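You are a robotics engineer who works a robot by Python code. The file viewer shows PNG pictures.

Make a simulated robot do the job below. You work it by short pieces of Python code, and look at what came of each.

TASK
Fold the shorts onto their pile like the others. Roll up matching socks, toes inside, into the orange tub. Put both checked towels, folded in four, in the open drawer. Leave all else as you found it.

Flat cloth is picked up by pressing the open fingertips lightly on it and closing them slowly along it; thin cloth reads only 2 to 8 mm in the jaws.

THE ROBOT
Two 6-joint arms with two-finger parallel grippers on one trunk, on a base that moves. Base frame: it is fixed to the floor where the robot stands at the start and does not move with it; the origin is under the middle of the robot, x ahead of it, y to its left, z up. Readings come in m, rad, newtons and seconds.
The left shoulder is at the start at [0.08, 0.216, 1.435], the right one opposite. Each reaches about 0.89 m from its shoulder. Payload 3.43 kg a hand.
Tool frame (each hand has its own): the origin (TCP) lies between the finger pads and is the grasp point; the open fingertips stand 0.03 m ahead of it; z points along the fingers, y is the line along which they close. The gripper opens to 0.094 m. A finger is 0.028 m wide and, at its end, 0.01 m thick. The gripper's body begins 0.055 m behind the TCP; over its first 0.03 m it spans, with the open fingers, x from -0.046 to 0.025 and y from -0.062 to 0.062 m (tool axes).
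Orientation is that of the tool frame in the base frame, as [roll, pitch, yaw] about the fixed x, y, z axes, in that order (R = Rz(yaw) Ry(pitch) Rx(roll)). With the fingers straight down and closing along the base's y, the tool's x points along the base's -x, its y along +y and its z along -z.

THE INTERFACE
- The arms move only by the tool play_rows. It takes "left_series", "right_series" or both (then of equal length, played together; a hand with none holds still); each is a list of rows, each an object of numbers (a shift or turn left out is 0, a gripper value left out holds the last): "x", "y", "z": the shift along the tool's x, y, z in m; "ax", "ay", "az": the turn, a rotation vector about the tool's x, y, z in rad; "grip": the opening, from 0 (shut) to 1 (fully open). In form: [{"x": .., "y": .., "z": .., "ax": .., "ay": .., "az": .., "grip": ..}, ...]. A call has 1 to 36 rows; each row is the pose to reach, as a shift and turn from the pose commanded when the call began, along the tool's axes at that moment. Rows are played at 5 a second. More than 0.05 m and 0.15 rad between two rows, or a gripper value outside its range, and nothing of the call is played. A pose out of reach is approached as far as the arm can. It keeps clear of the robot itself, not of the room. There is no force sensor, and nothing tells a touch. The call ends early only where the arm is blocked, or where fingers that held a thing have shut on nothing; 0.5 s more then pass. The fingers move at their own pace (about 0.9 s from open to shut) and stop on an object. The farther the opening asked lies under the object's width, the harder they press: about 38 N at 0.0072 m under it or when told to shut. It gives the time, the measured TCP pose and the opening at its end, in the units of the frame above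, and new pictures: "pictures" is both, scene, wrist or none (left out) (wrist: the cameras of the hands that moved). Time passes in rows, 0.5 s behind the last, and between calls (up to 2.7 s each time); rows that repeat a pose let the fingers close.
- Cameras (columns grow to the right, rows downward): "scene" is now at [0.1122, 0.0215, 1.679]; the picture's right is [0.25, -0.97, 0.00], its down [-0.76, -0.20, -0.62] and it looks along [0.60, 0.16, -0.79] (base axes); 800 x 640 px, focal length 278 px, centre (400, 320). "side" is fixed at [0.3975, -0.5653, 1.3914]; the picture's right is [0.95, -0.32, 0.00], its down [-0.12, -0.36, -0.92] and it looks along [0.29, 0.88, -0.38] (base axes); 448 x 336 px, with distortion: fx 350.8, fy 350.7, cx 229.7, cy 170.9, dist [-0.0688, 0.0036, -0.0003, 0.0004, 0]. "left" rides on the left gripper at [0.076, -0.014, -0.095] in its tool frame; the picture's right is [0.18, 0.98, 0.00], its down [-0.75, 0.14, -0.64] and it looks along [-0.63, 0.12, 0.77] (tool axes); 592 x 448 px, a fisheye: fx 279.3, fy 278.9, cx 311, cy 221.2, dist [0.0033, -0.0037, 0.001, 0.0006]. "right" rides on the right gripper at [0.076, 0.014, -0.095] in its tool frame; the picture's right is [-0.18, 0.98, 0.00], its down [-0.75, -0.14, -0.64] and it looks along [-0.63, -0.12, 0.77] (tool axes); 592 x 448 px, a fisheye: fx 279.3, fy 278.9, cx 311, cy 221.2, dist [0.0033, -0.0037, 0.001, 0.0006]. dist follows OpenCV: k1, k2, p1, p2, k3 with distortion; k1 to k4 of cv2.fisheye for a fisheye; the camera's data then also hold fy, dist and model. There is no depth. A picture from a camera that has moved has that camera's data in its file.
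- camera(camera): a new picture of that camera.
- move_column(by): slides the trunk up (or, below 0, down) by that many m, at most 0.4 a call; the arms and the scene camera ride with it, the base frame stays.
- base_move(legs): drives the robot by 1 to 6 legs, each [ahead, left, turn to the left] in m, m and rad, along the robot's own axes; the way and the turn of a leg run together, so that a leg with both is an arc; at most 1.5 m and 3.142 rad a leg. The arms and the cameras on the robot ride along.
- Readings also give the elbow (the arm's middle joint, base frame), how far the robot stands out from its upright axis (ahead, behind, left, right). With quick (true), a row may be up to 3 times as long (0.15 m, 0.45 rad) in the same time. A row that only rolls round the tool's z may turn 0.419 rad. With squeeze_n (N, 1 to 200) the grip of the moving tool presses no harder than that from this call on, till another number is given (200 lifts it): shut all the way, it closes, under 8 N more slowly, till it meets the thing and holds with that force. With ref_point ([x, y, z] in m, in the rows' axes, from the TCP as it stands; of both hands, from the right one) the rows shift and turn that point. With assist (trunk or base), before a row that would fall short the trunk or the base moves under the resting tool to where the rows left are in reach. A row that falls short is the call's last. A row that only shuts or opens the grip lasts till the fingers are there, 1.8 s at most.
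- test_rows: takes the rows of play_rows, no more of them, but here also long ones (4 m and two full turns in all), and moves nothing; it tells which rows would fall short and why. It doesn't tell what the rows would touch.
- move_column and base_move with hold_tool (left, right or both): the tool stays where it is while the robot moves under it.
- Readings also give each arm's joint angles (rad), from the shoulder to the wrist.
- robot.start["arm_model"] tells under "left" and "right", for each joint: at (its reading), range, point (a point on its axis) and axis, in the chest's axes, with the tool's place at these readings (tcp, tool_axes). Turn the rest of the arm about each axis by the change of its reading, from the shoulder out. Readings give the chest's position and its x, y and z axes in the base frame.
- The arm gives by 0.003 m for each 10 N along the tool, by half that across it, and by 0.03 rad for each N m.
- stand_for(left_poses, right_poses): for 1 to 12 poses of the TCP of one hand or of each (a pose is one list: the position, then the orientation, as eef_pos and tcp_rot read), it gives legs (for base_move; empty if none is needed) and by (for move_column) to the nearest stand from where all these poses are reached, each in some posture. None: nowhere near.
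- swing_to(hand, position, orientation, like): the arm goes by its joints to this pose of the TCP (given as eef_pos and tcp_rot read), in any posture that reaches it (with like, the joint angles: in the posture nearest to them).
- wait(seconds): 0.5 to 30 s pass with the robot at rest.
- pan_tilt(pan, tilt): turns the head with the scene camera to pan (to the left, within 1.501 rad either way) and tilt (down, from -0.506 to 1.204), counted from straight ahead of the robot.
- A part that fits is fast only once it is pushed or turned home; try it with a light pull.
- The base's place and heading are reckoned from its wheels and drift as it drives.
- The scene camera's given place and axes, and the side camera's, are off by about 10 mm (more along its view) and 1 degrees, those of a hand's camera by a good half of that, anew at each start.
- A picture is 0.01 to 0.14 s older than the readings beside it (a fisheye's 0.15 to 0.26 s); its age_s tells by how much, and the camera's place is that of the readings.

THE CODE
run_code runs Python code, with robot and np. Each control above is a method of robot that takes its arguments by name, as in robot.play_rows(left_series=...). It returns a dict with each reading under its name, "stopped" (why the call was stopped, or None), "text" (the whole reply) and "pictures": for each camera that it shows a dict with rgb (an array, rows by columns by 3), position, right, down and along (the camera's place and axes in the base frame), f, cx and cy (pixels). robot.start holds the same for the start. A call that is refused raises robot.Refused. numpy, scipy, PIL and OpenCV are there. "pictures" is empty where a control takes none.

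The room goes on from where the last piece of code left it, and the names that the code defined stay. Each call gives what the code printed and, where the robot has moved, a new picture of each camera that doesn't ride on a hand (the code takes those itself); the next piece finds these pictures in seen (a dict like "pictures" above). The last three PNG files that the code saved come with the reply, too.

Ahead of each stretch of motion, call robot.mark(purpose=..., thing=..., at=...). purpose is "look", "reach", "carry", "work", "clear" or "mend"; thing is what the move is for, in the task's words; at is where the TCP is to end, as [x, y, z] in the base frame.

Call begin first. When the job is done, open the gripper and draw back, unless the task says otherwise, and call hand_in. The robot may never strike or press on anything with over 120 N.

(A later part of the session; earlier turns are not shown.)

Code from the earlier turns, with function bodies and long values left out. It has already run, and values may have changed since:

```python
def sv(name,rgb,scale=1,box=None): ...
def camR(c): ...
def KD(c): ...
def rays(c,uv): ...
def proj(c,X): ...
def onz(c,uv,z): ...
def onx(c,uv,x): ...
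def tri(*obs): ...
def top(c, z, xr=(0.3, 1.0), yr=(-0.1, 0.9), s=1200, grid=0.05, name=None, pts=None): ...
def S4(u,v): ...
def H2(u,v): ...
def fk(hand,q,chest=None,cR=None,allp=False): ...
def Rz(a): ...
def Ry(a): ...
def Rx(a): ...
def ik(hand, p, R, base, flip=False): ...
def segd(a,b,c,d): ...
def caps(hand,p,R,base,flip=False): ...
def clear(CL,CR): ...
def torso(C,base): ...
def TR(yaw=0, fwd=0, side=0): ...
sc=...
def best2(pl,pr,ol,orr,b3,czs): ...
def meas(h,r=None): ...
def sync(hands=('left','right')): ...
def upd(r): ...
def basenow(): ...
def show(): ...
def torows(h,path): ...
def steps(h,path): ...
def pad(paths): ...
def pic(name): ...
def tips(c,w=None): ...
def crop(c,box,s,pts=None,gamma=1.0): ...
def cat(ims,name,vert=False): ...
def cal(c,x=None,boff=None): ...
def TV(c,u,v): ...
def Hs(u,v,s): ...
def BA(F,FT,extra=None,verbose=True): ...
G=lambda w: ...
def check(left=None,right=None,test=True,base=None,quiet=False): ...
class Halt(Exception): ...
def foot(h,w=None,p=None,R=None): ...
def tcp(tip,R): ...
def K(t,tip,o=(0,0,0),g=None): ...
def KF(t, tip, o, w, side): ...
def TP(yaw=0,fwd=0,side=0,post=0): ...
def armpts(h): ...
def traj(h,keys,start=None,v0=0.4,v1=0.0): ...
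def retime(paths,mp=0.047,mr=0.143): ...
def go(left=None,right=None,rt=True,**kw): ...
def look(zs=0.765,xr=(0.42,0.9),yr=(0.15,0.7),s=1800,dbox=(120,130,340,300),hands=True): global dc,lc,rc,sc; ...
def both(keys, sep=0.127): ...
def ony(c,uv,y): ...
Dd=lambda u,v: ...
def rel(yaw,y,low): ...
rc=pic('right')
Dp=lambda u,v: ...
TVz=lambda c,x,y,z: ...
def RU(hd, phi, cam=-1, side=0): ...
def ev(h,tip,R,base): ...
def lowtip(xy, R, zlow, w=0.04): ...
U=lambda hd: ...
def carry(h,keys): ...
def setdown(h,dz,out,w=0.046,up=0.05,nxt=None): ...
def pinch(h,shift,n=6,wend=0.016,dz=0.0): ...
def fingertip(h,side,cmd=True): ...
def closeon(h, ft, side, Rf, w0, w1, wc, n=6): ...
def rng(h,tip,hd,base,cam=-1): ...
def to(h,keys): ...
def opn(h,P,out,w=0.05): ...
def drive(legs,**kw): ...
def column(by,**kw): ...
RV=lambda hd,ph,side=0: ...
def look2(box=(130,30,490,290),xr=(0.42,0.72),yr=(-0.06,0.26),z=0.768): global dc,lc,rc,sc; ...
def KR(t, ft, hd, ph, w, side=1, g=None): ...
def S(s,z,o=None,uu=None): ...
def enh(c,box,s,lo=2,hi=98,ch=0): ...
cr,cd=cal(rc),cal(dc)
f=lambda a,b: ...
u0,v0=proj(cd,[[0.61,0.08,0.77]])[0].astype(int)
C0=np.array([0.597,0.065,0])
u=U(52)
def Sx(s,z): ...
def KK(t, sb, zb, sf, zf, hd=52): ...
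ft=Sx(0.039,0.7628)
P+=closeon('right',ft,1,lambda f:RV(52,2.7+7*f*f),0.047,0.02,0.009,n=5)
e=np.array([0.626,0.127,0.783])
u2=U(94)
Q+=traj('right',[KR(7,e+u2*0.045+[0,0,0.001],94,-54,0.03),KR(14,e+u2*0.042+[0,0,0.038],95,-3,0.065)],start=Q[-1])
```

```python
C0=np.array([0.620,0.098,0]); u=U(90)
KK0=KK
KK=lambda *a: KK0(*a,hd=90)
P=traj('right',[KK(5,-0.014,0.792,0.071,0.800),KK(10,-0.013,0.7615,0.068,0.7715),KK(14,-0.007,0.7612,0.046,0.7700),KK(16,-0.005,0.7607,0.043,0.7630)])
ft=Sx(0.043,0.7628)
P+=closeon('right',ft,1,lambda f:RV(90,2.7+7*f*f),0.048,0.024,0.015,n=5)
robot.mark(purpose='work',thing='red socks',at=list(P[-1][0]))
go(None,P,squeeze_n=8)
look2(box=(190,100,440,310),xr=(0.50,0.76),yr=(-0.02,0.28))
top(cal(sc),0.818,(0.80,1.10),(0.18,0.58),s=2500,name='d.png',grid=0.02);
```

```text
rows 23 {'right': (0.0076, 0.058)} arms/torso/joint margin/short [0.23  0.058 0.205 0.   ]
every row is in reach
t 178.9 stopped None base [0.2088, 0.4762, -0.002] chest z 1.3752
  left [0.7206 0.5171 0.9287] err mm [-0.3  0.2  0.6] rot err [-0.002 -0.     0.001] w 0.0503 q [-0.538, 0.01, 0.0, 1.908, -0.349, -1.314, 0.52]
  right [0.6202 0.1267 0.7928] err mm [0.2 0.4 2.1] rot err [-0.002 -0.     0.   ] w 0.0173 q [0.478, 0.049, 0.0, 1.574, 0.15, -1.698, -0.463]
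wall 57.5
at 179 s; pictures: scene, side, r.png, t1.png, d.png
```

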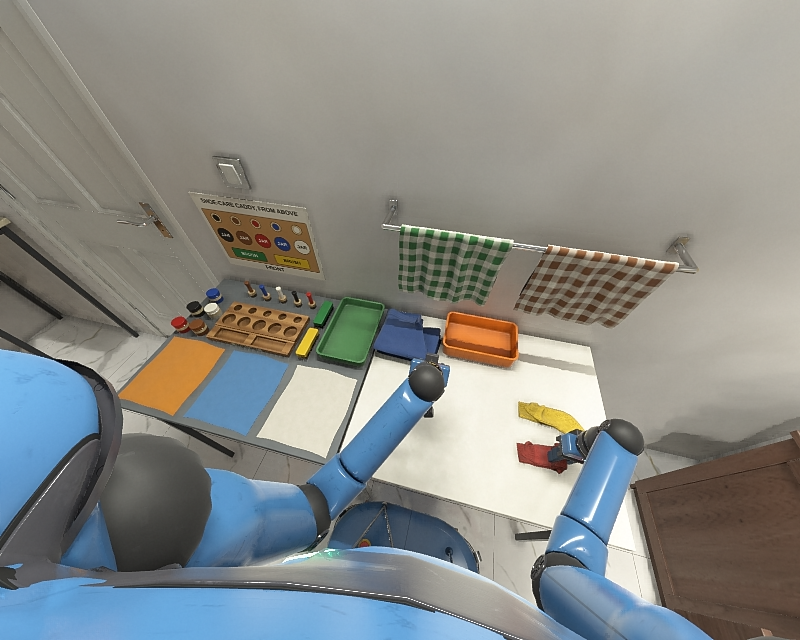

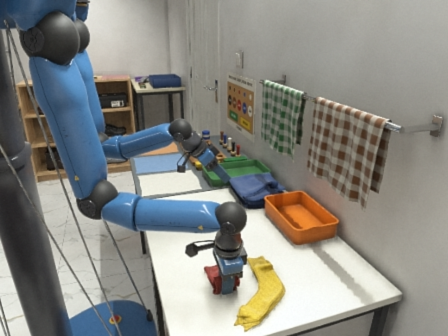

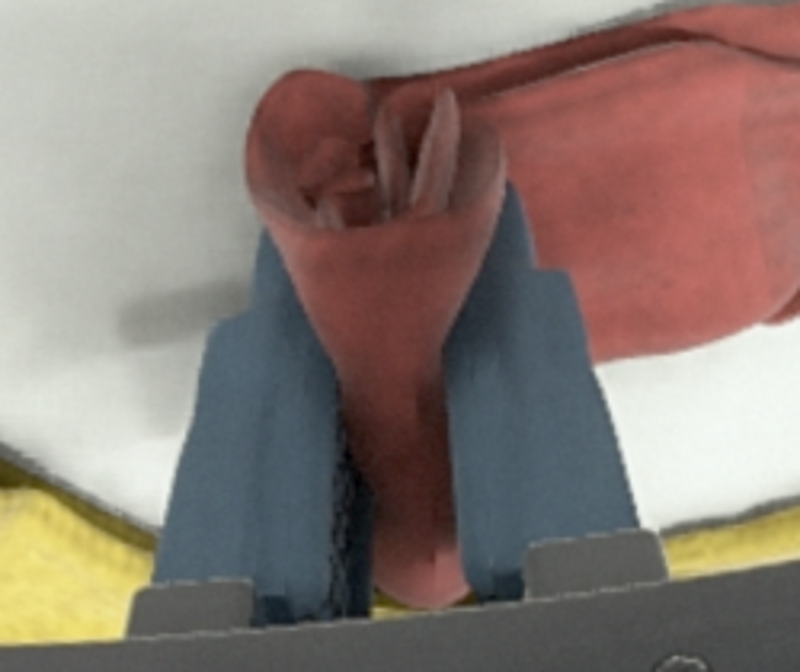

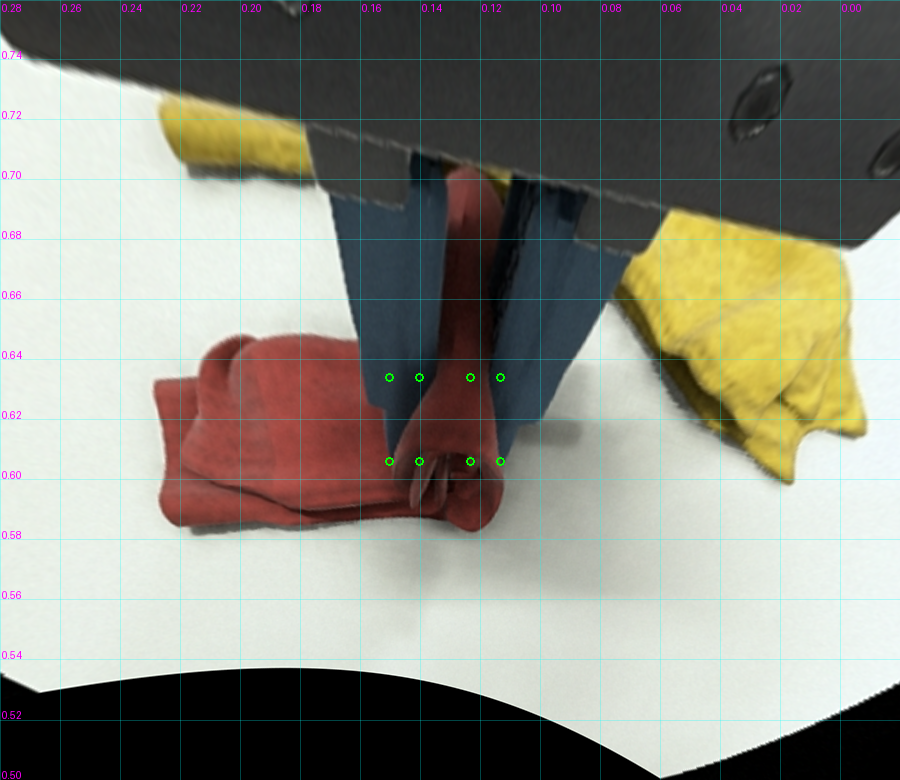

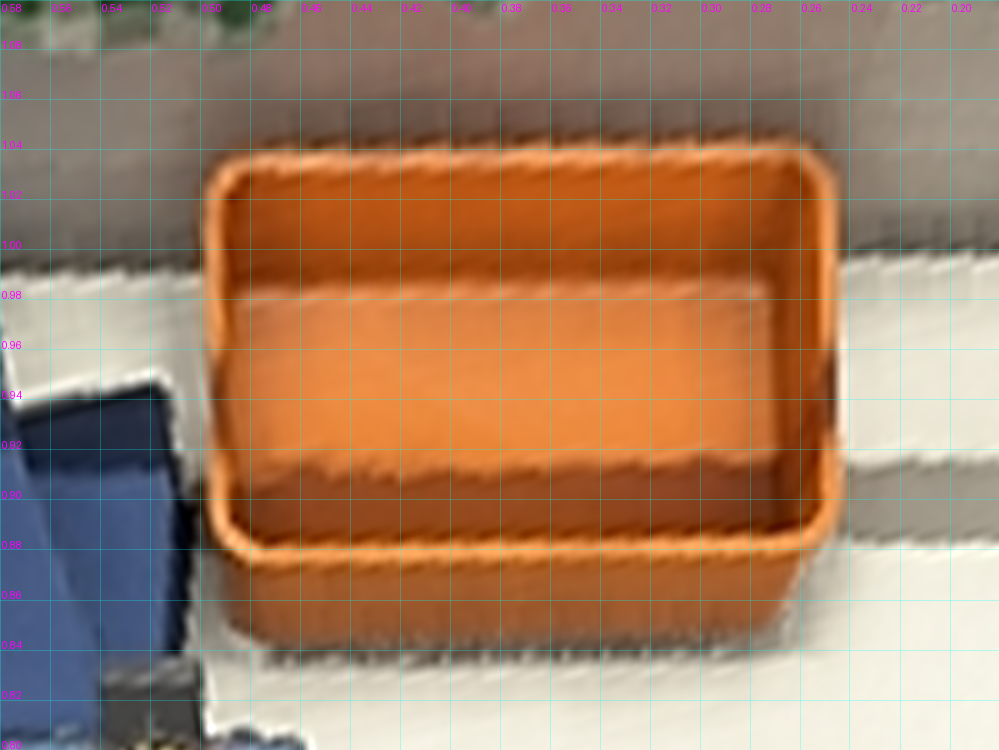

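```python
e=np.array([0.620,0.150,0.783]); u2=U(90)
Q=traj('right',[KR(3,(0.620,0.142,0.773),90,-10,0.017,g=0),KR(7,(0.620,0.145,0.781),90,-36,0.017,g=0),KR(11,e,90,-58,0.017,g=0)])
Q+=[KR(0,e+u2*0.0005,90,-58,0.019,g=G(0.034))[1:],KR(0,e+u2*0.001,90,-58,0.030,g=G(0.034))[1:]]
Q+=traj('right',[KR(7,e+u2*0.046+[0,0,0.002],90,-56,0.034),K(15,(0.622,0.178,0.826),TR(0,12,0),G(0.08))],start=Q[-1])
robot.mark(purpose='work',thing='red socks',at=list(Q[-1][0]))
go(None,Q)
look2(xr=(0.50,0.76),yr=(-0.02,0.28))
```

```text
rows 29 {'right': (0.0081, 0.142)} arms/torso/joint margin/short [0.029 0.016 0.246 0.   ]
every row is in reach
t 185.0 stopped None base [0.2088, 0.4762, -0.002] chest z 1.3752
  left [0.7207 0.5168 0.9286] err mm [-0.2 -0.1  0.5] rot err [0.    0.    0.002] w 0.0503 q [-0.538, 0.01, 0.0, 1.908, -0.349, -1.314, 0.52]
  right [0.6165 0.1786 0.8558] err mm [0.7 0.6 0.5] rot err [-0.002 -0.002  0.003] w 0.0798 q [0.291, -0.152, 0.0, 1.981, 0.058, -1.625, -0.284]
wall 63.4
at 185 s; pictures: scene, side, r.png, t1.png, d.png
```

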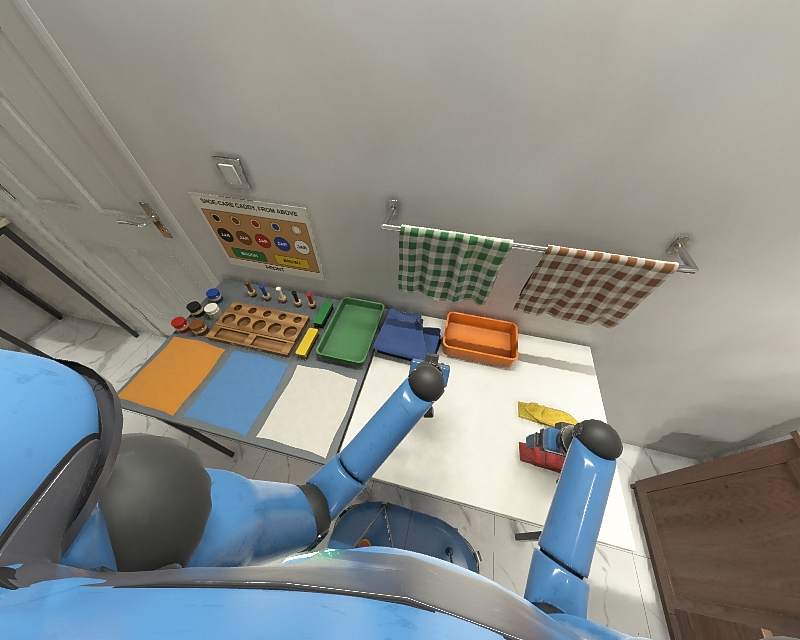

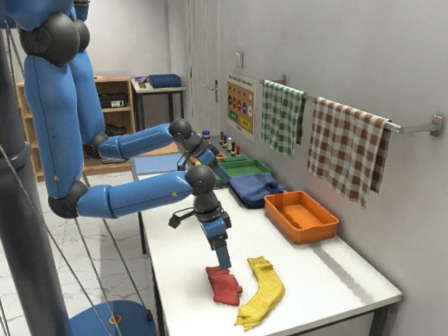

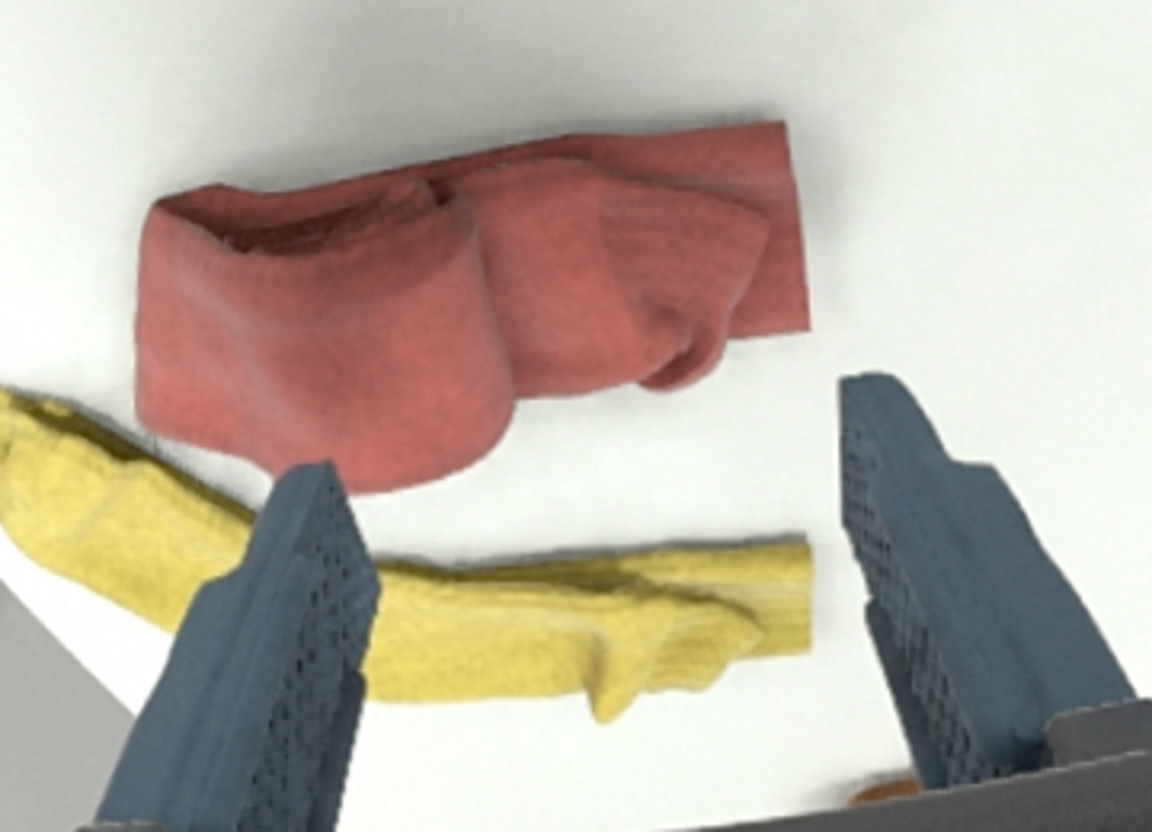

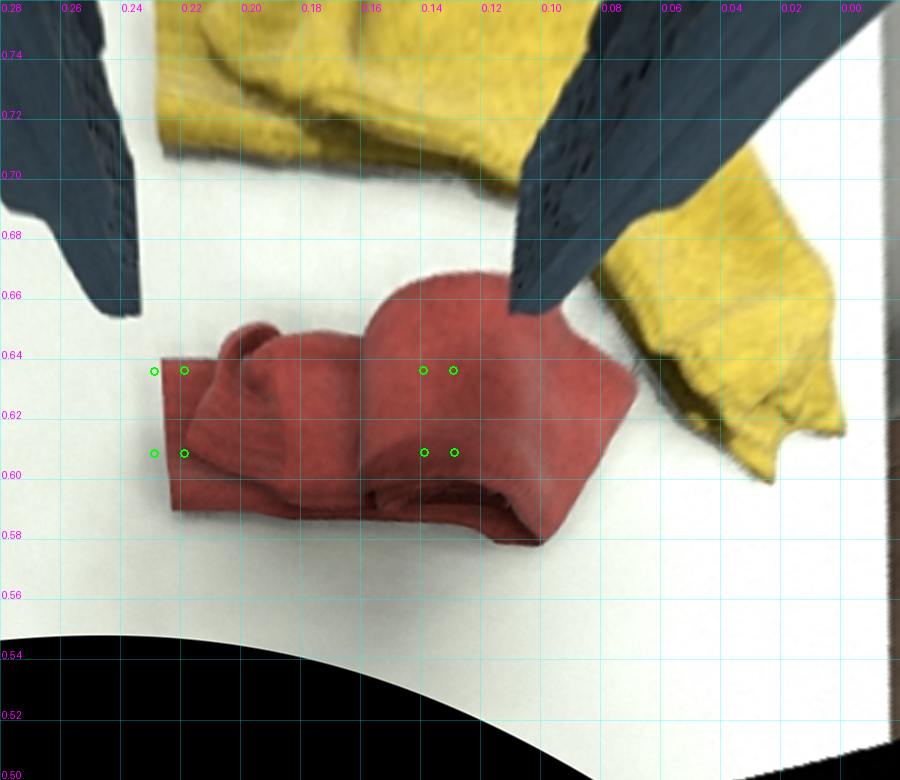

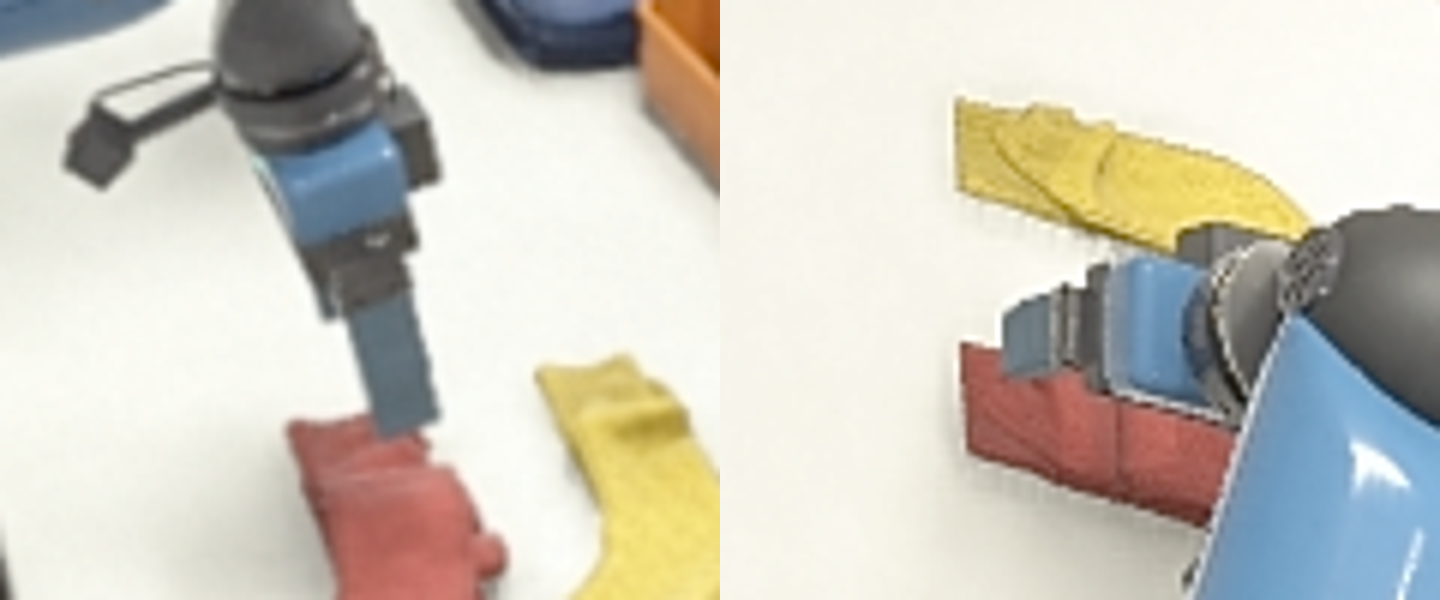

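```python
C0=np.array([0.623,0.0,0]); u=U(90)
P=traj('right',[KK(6,0.119,0.801,0.173,0.803),KK(11,0.119,0.7675,0.171,0.7712)])
bt=Sx(0.119,0.7675)
P+=closeon('right',bt,-1,lambda f:RV(90,4+3*f),0.052,0.022,0.012,n=6)
robot.mark(purpose='mend',thing='red socks',at=list(P[-1][0]))
go(None,P,squeeze_n=10)
look2(box=(190,100,440,310),xr=(0.50,0.76),yr=(-0.02,0.28))
```

```text
rows 19 {'right': (0.0085, 0.048)} arms/torso/joint margin/short [0.199 0.021 0.232 0.   ]
every row is in reach
t 190.4 stopped None base [0.2088, 0.4762, -0.002] chest z 1.3752
  left [0.7204 0.517  0.9289] err mm [-0.5  0.1  0.8] rot err [-0.002 -0.002  0.001] w 0.0503 q [-0.538, 0.01, 0.0, 1.908, -0.349, -1.314, 0.52]
  right [0.624  0.1245 0.8009] err mm [1.  0.7 2.6] rot err [-0.004 -0.005  0.004] w 0.008 q [0.457, 0.047, 0.0, 1.607, 0.11, -1.702, -0.447]
wall 52.8
at 191 s; pictures: scene, side, r.png, t1.png, d.png
```

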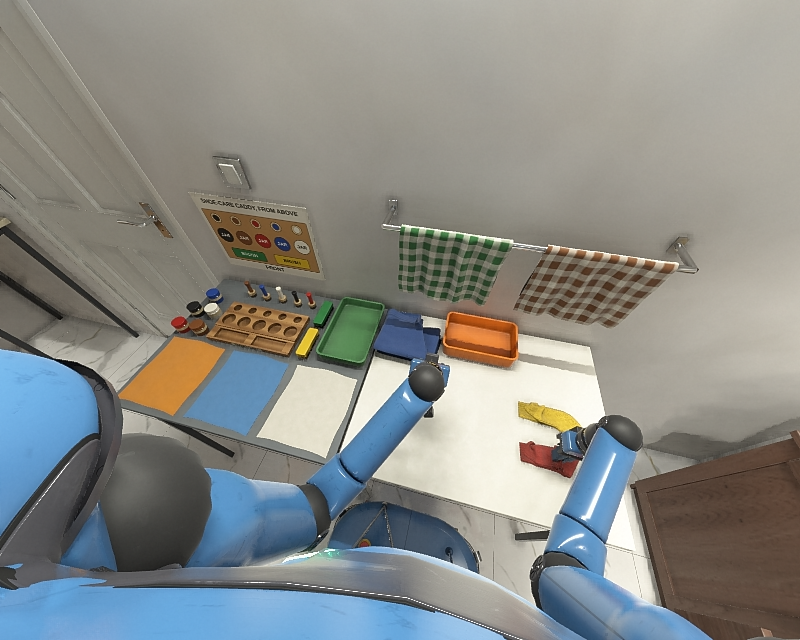

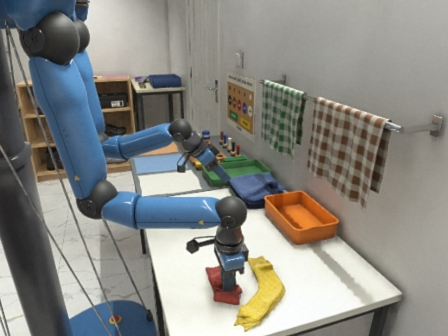

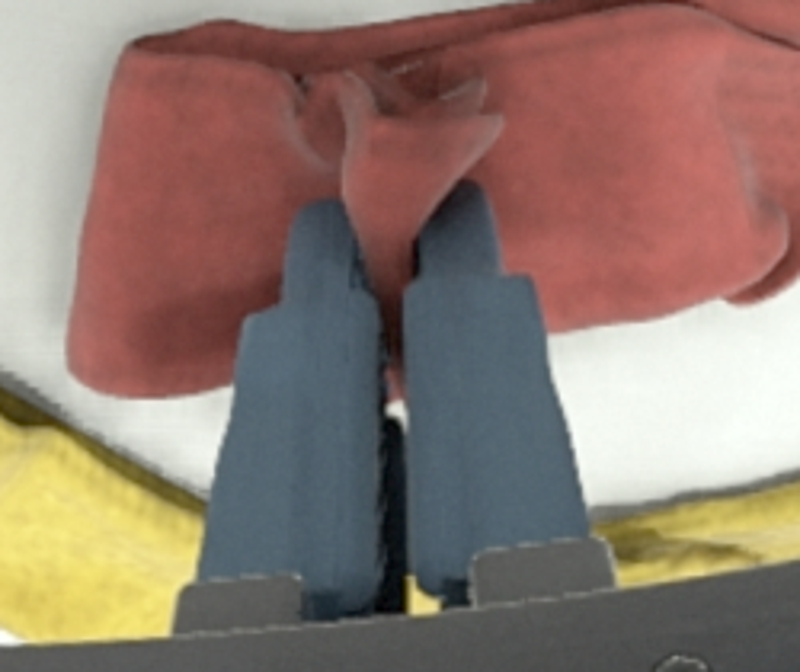

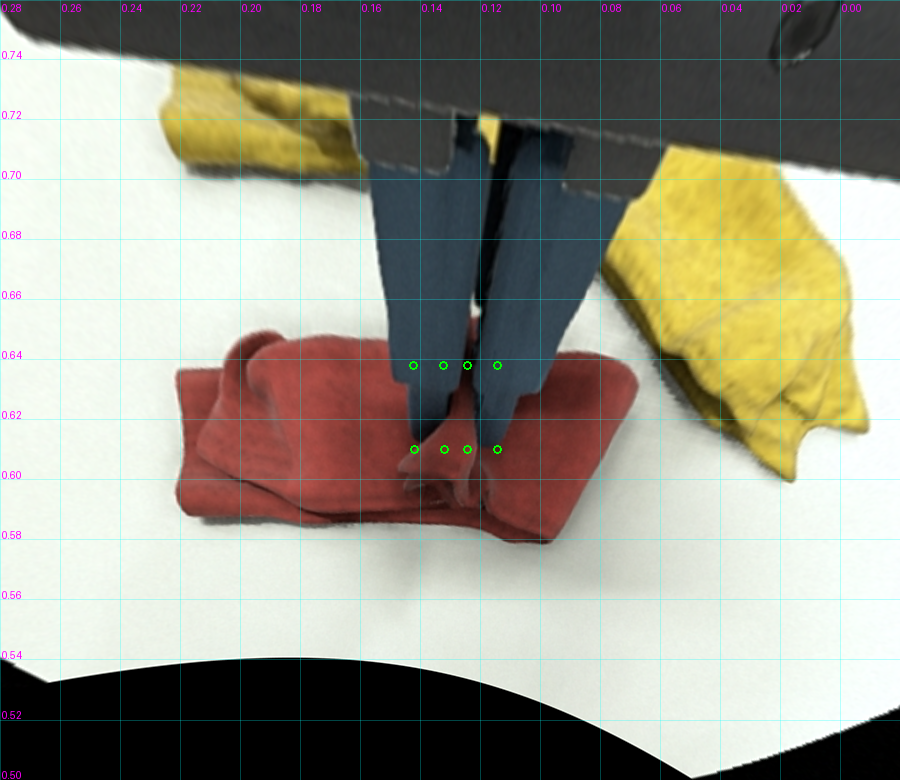

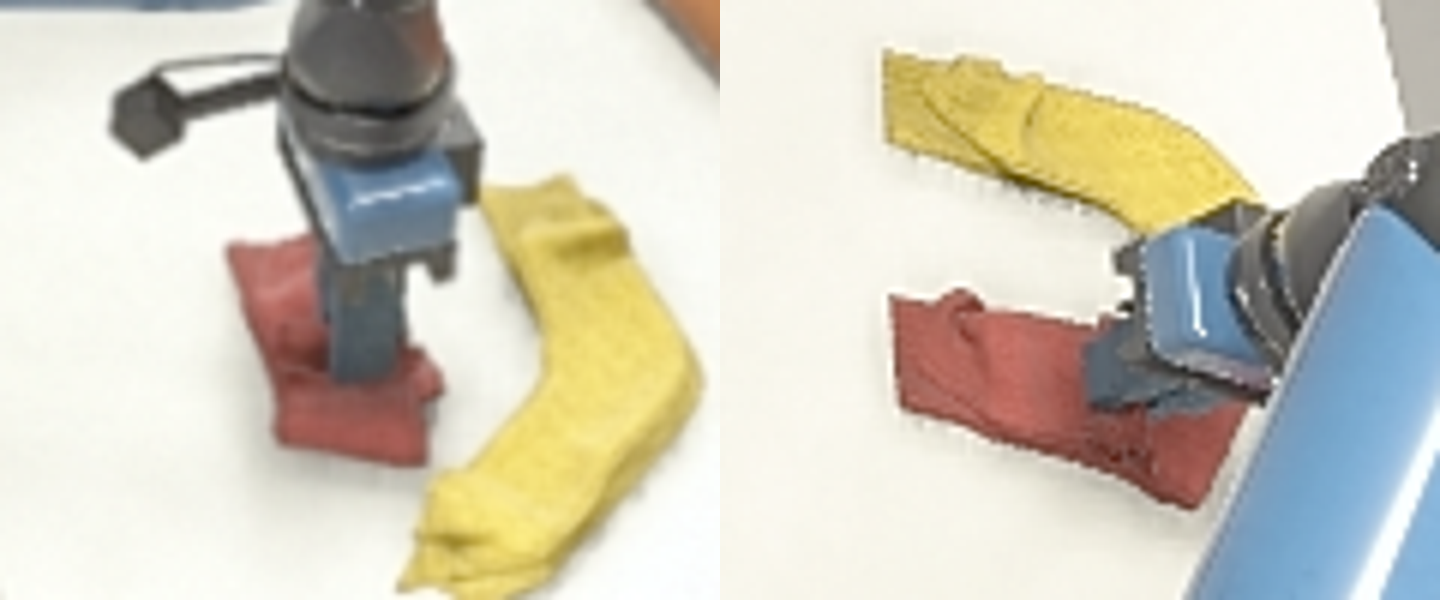

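```python
e=np.array([0.610,0.102,0.778])
Q=traj('right',[KR(3,(0.622,0.128,0.780),88,-3,0.008,g=0),KR(8,(0.612,0.106,0.783),83,-30,0.008,g=0),KR(12,e,80,-53,0.008,g=0)])
robot.mark(purpose='work',thing='red socks',at=list(Q[-1][0]))
go(None,Q)
look2(box=(150,60,450,300),xr=(0.50,0.76),yr=(-0.02,0.28))
```

```text
rows 12 {'right': (0.0052, 0.133)} arms/torso/joint margin/short [0.11  0.04  0.312 0.   ]
every row is in reach
t 193.3 stopped None base [0.2088, 0.4762, -0.002] chest z 1.3752
  left [0.7208 0.5168 0.9286] err mm [-0.1 -0.1  0.5] rot err [0.    0.    0.002] w 0.0503 q [-0.538, 0.01, 0.0, 1.908, -0.349, -1.314, 0.52]
  right [0.6148 0.1241 0.8001] err mm [1.1 0.9 0.9] rot err [-0.002  0.    -0.002] w 0.0075 q [-0.058, 0.035, 0.0, 1.361, -0.895, -1.653, 0.281]
wall 40.4
at 193 s; pictures: scene, side, r.png, t1.png, d.png
```

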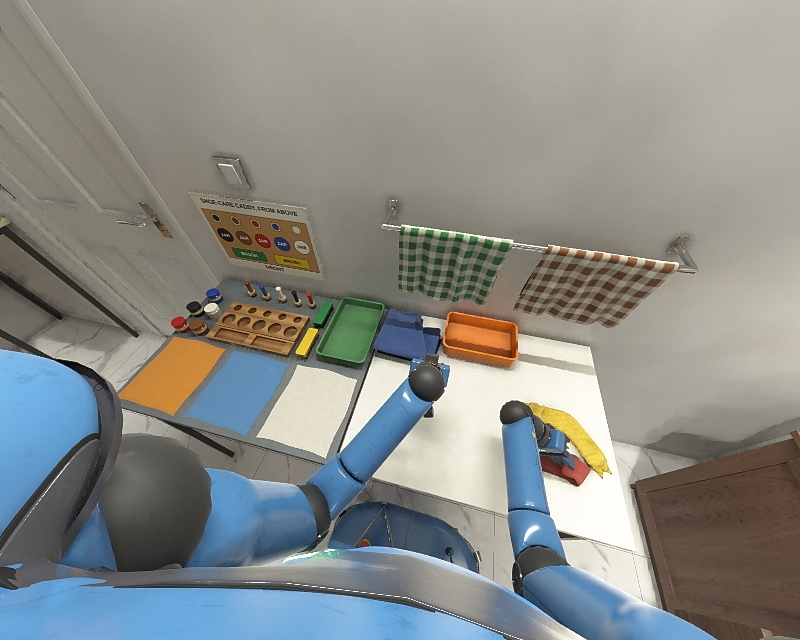

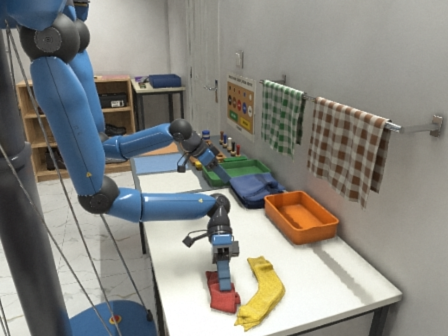

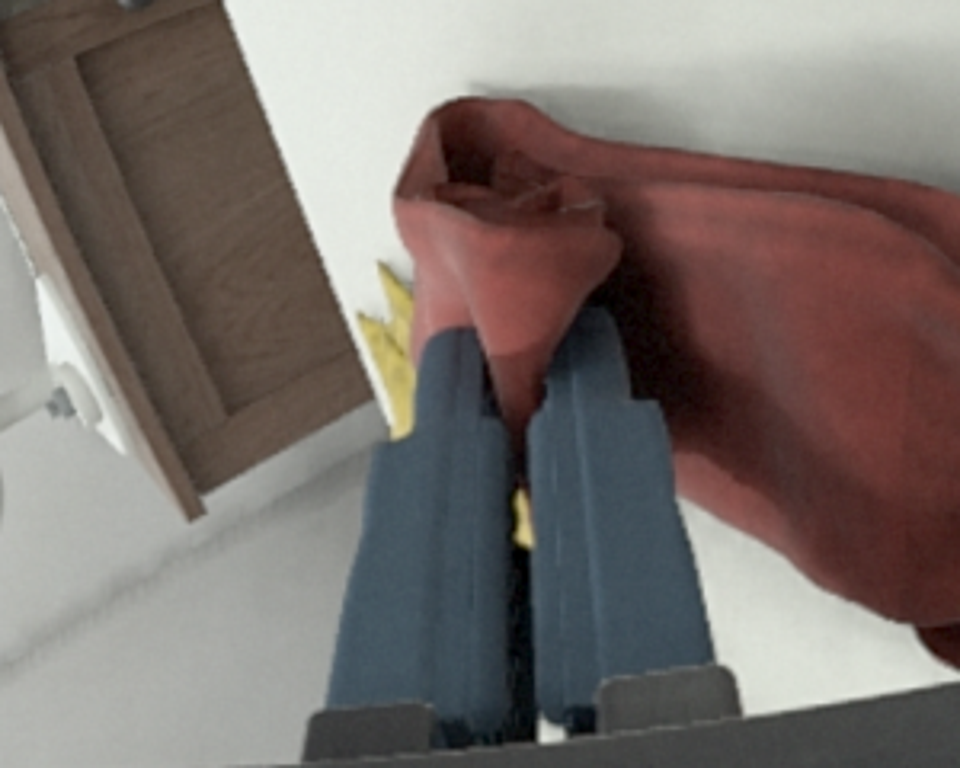

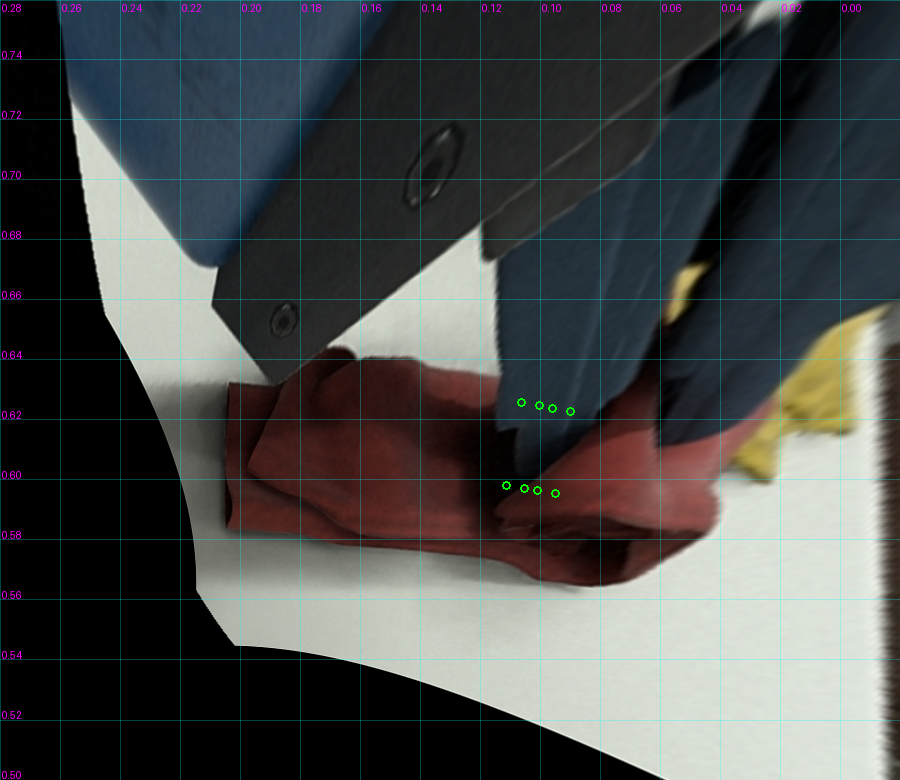

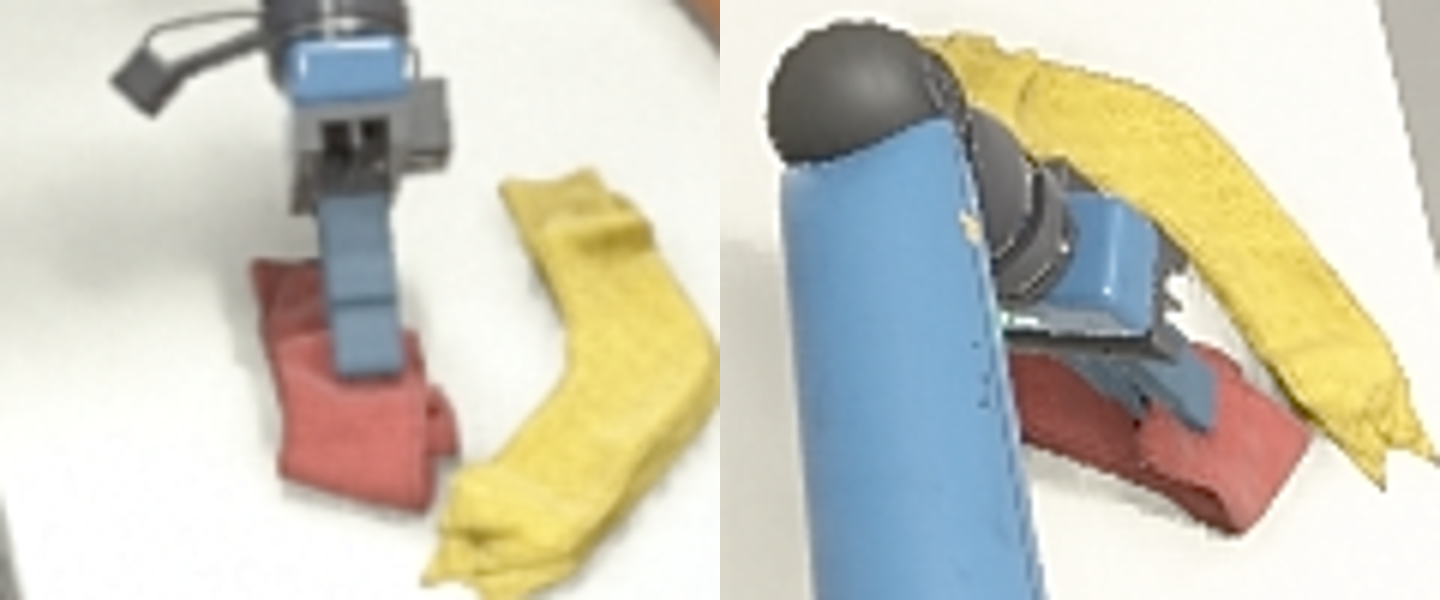

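```python
u2=U(82)
Q=[KR(0,e+u2*0.0005,80,-53,0.010,g=G(0.024))[1:],KR(0,e+u2*0.001+[0,0,0.001],80,-53,0.020,g=G(0.024))[1:]]
Q+=traj('right',[KR(6,e+u2*0.038+[0,0,0.006],80,-50,0.024),KR(13,e+u2*0.012+[-0.004,0,0.04],68,0,0.045)],start=Q[-1])
robot.mark(purpose='work',thing='red socks',at=list(Q[-1][0]))
go(None,Q)
look2(xr=(0.50,0.76),yr=(-0.02,0.28))
```

```text
rows 16 {'right': (0.0115, 0.141)} arms/torso/joint margin/short [0.08  0.042 0.196 0.   ]
every row is in reach
t 197.6 stopped None base [0.2088, 0.4762, -0.002] chest z 1.3752
  left [0.7208 0.5168 0.9286] err mm [-0.1 -0.1  0.5] rot err [0.    0.    0.002] w 0.0503 q [-0.538, 0.01, 0.0, 1.908, -0.349, -1.314, 0.52]
  right [0.5998 0.0935 0.849 ] err mm [0.6 0.5 1. ] rot err [-0.002 -0.001  0.005] w 0.0455 q [0.501, 0.002, 0.0, 1.813, -0.002, -1.813, -0.12]
wall 32.6
at 198 s; pictures: scene, side, r.png, t1.png, d.png
```

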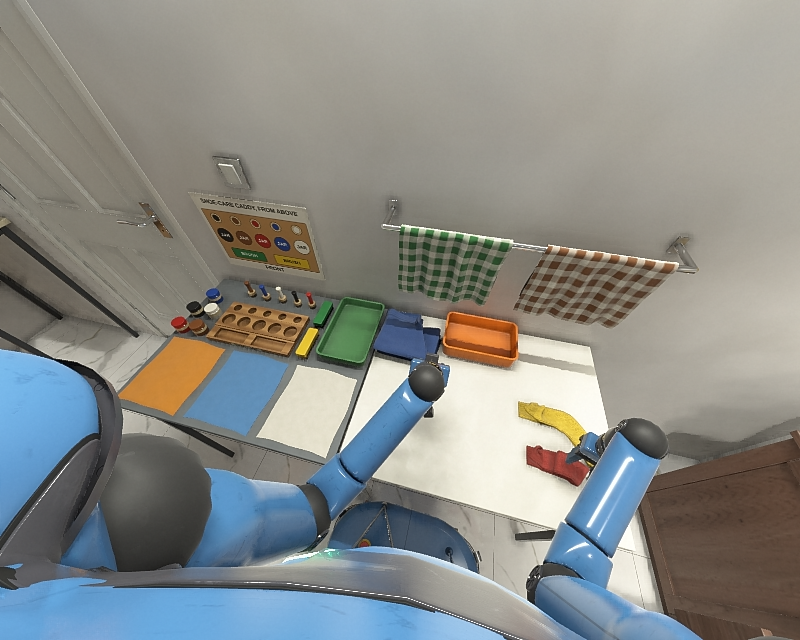

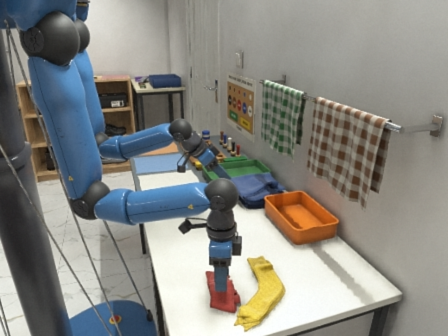

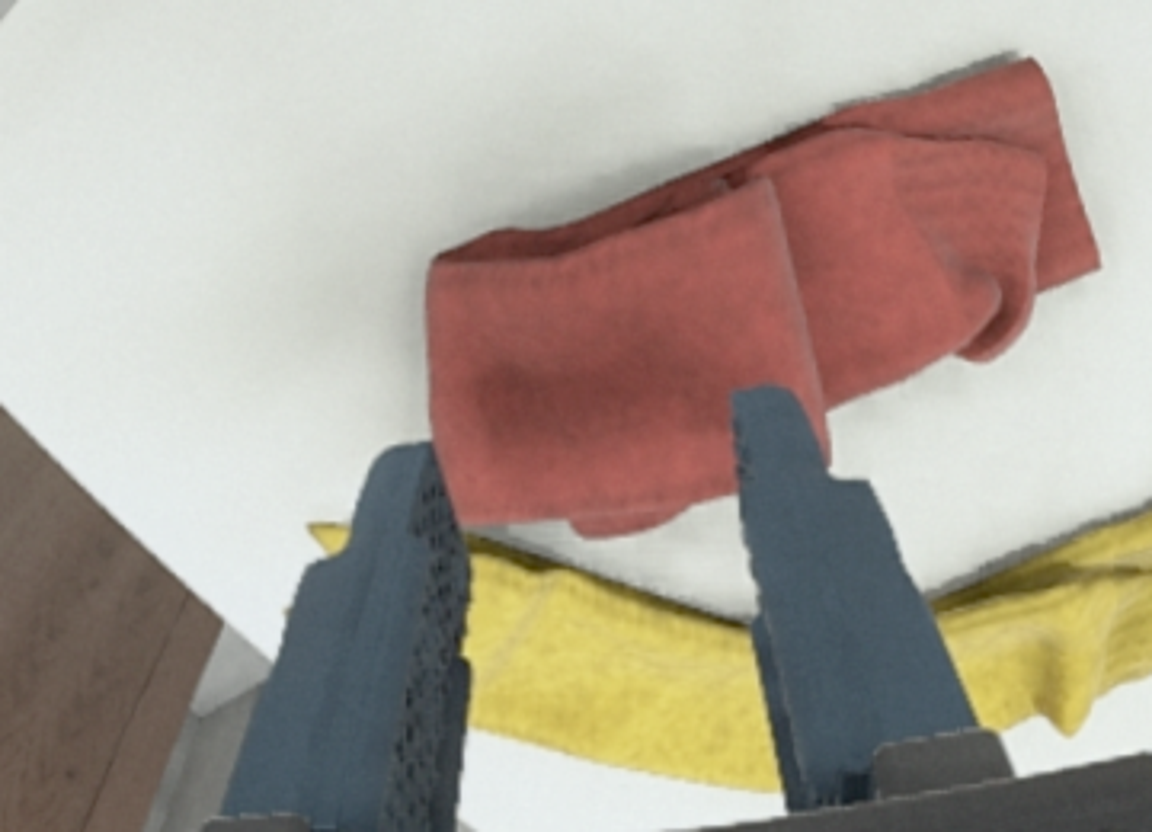

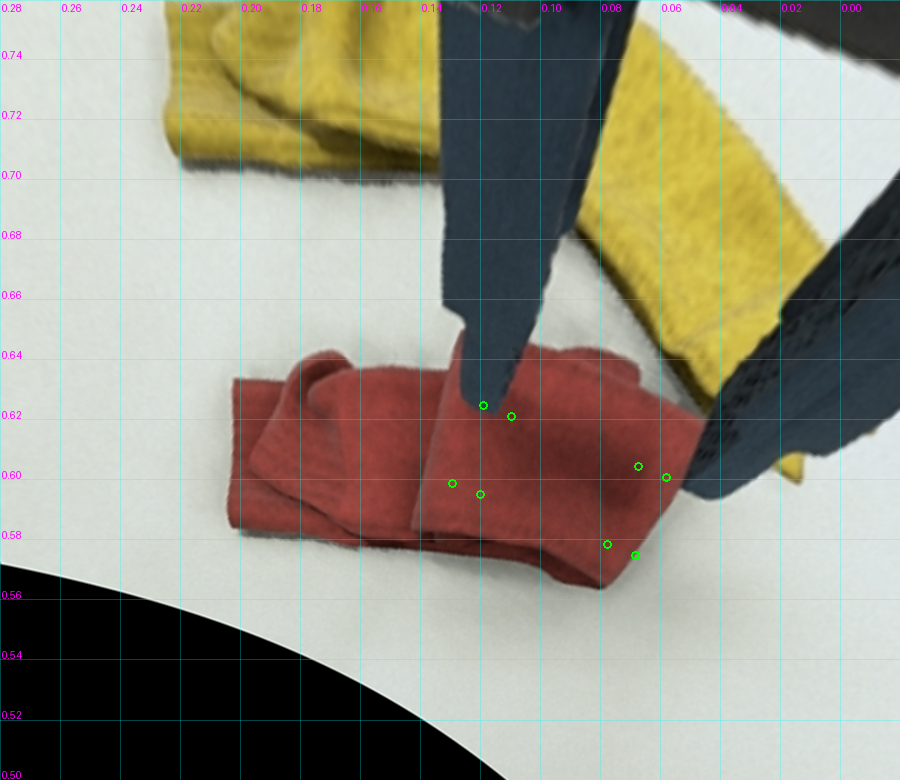

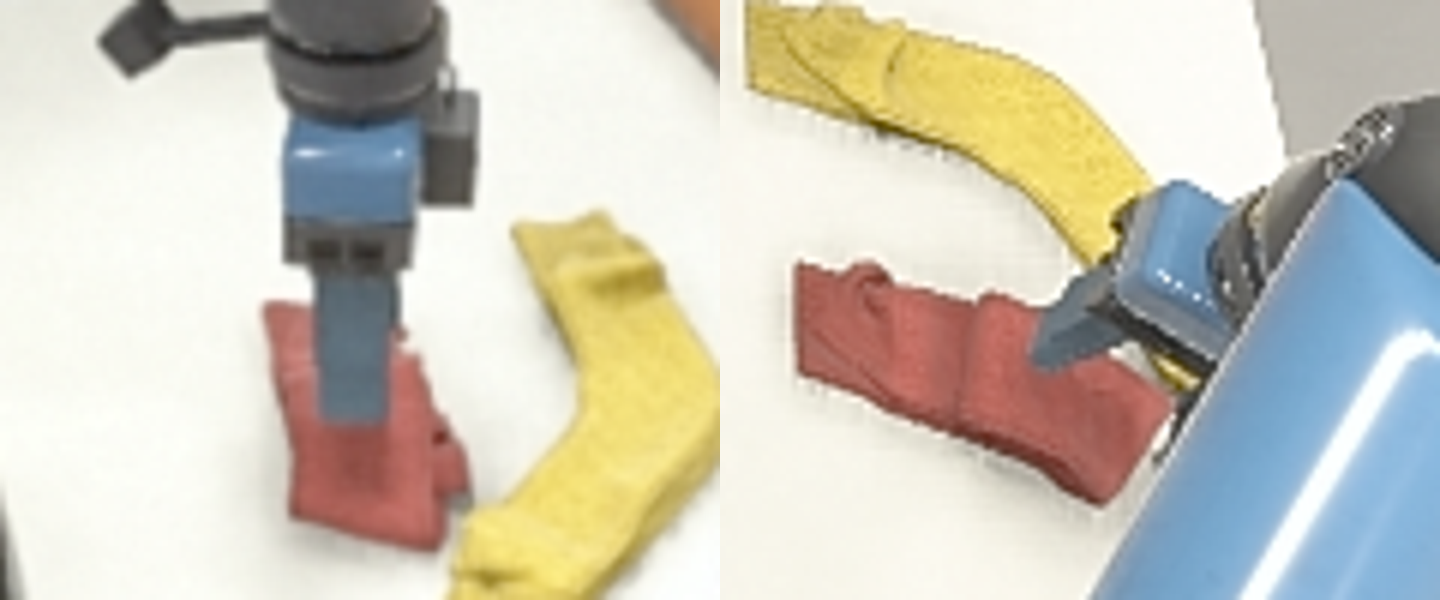

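```python
C0=np.array([0.599,0.085,0]); u=U(68)
KK=lambda *a: KK0(*a,hd=68)
P=traj('right',[KK(5,0.0,0.797,0.063,0.800),KK(10,0.0,0.7655,0.062,0.7705)])
bt=Sx(0,0.7655)
P+=closeon('right',bt,-1,lambda f:RV(68,4.6+5*f*f),0.062,0.022,0.010,n=7)
robot.mark(purpose='mend',thing='red socks',at=list(P[-1][0]))
go(None,P,squeeze_n=10)
look2(box=(190,100,440,310),xr=(0.50,0.76),yr=(-0.02,0.28))
```

```text
rows 19 {'right': (0.008, 0.023)} arms/torso/joint margin/short [0.25  0.058 0.202 0.   ]
every row is in reach
t 203.7 stopped None base [0.2088, 0.4762, -0.002] chest z 1.3752
  left [0.7206 0.517  0.9287] err mm [-0.3  0.1  0.6] rot err [-0.002 -0.     0.001] w 0.0503 q [-0.538, 0.01, 0.0, 1.908, -0.349, -1.314, 0.52]
  right [0.6005 0.0884 0.7977] err mm [0.4 0.7 1.3] rot err [-0.001 -0.002  0.001] w 0.013 q [0.607, 0.023, 0.0, 1.621, 0.164, -1.677, -0.208]
wall 56.2
at 204 s; pictures: scene, side, r.png, t1.png, d.png
```

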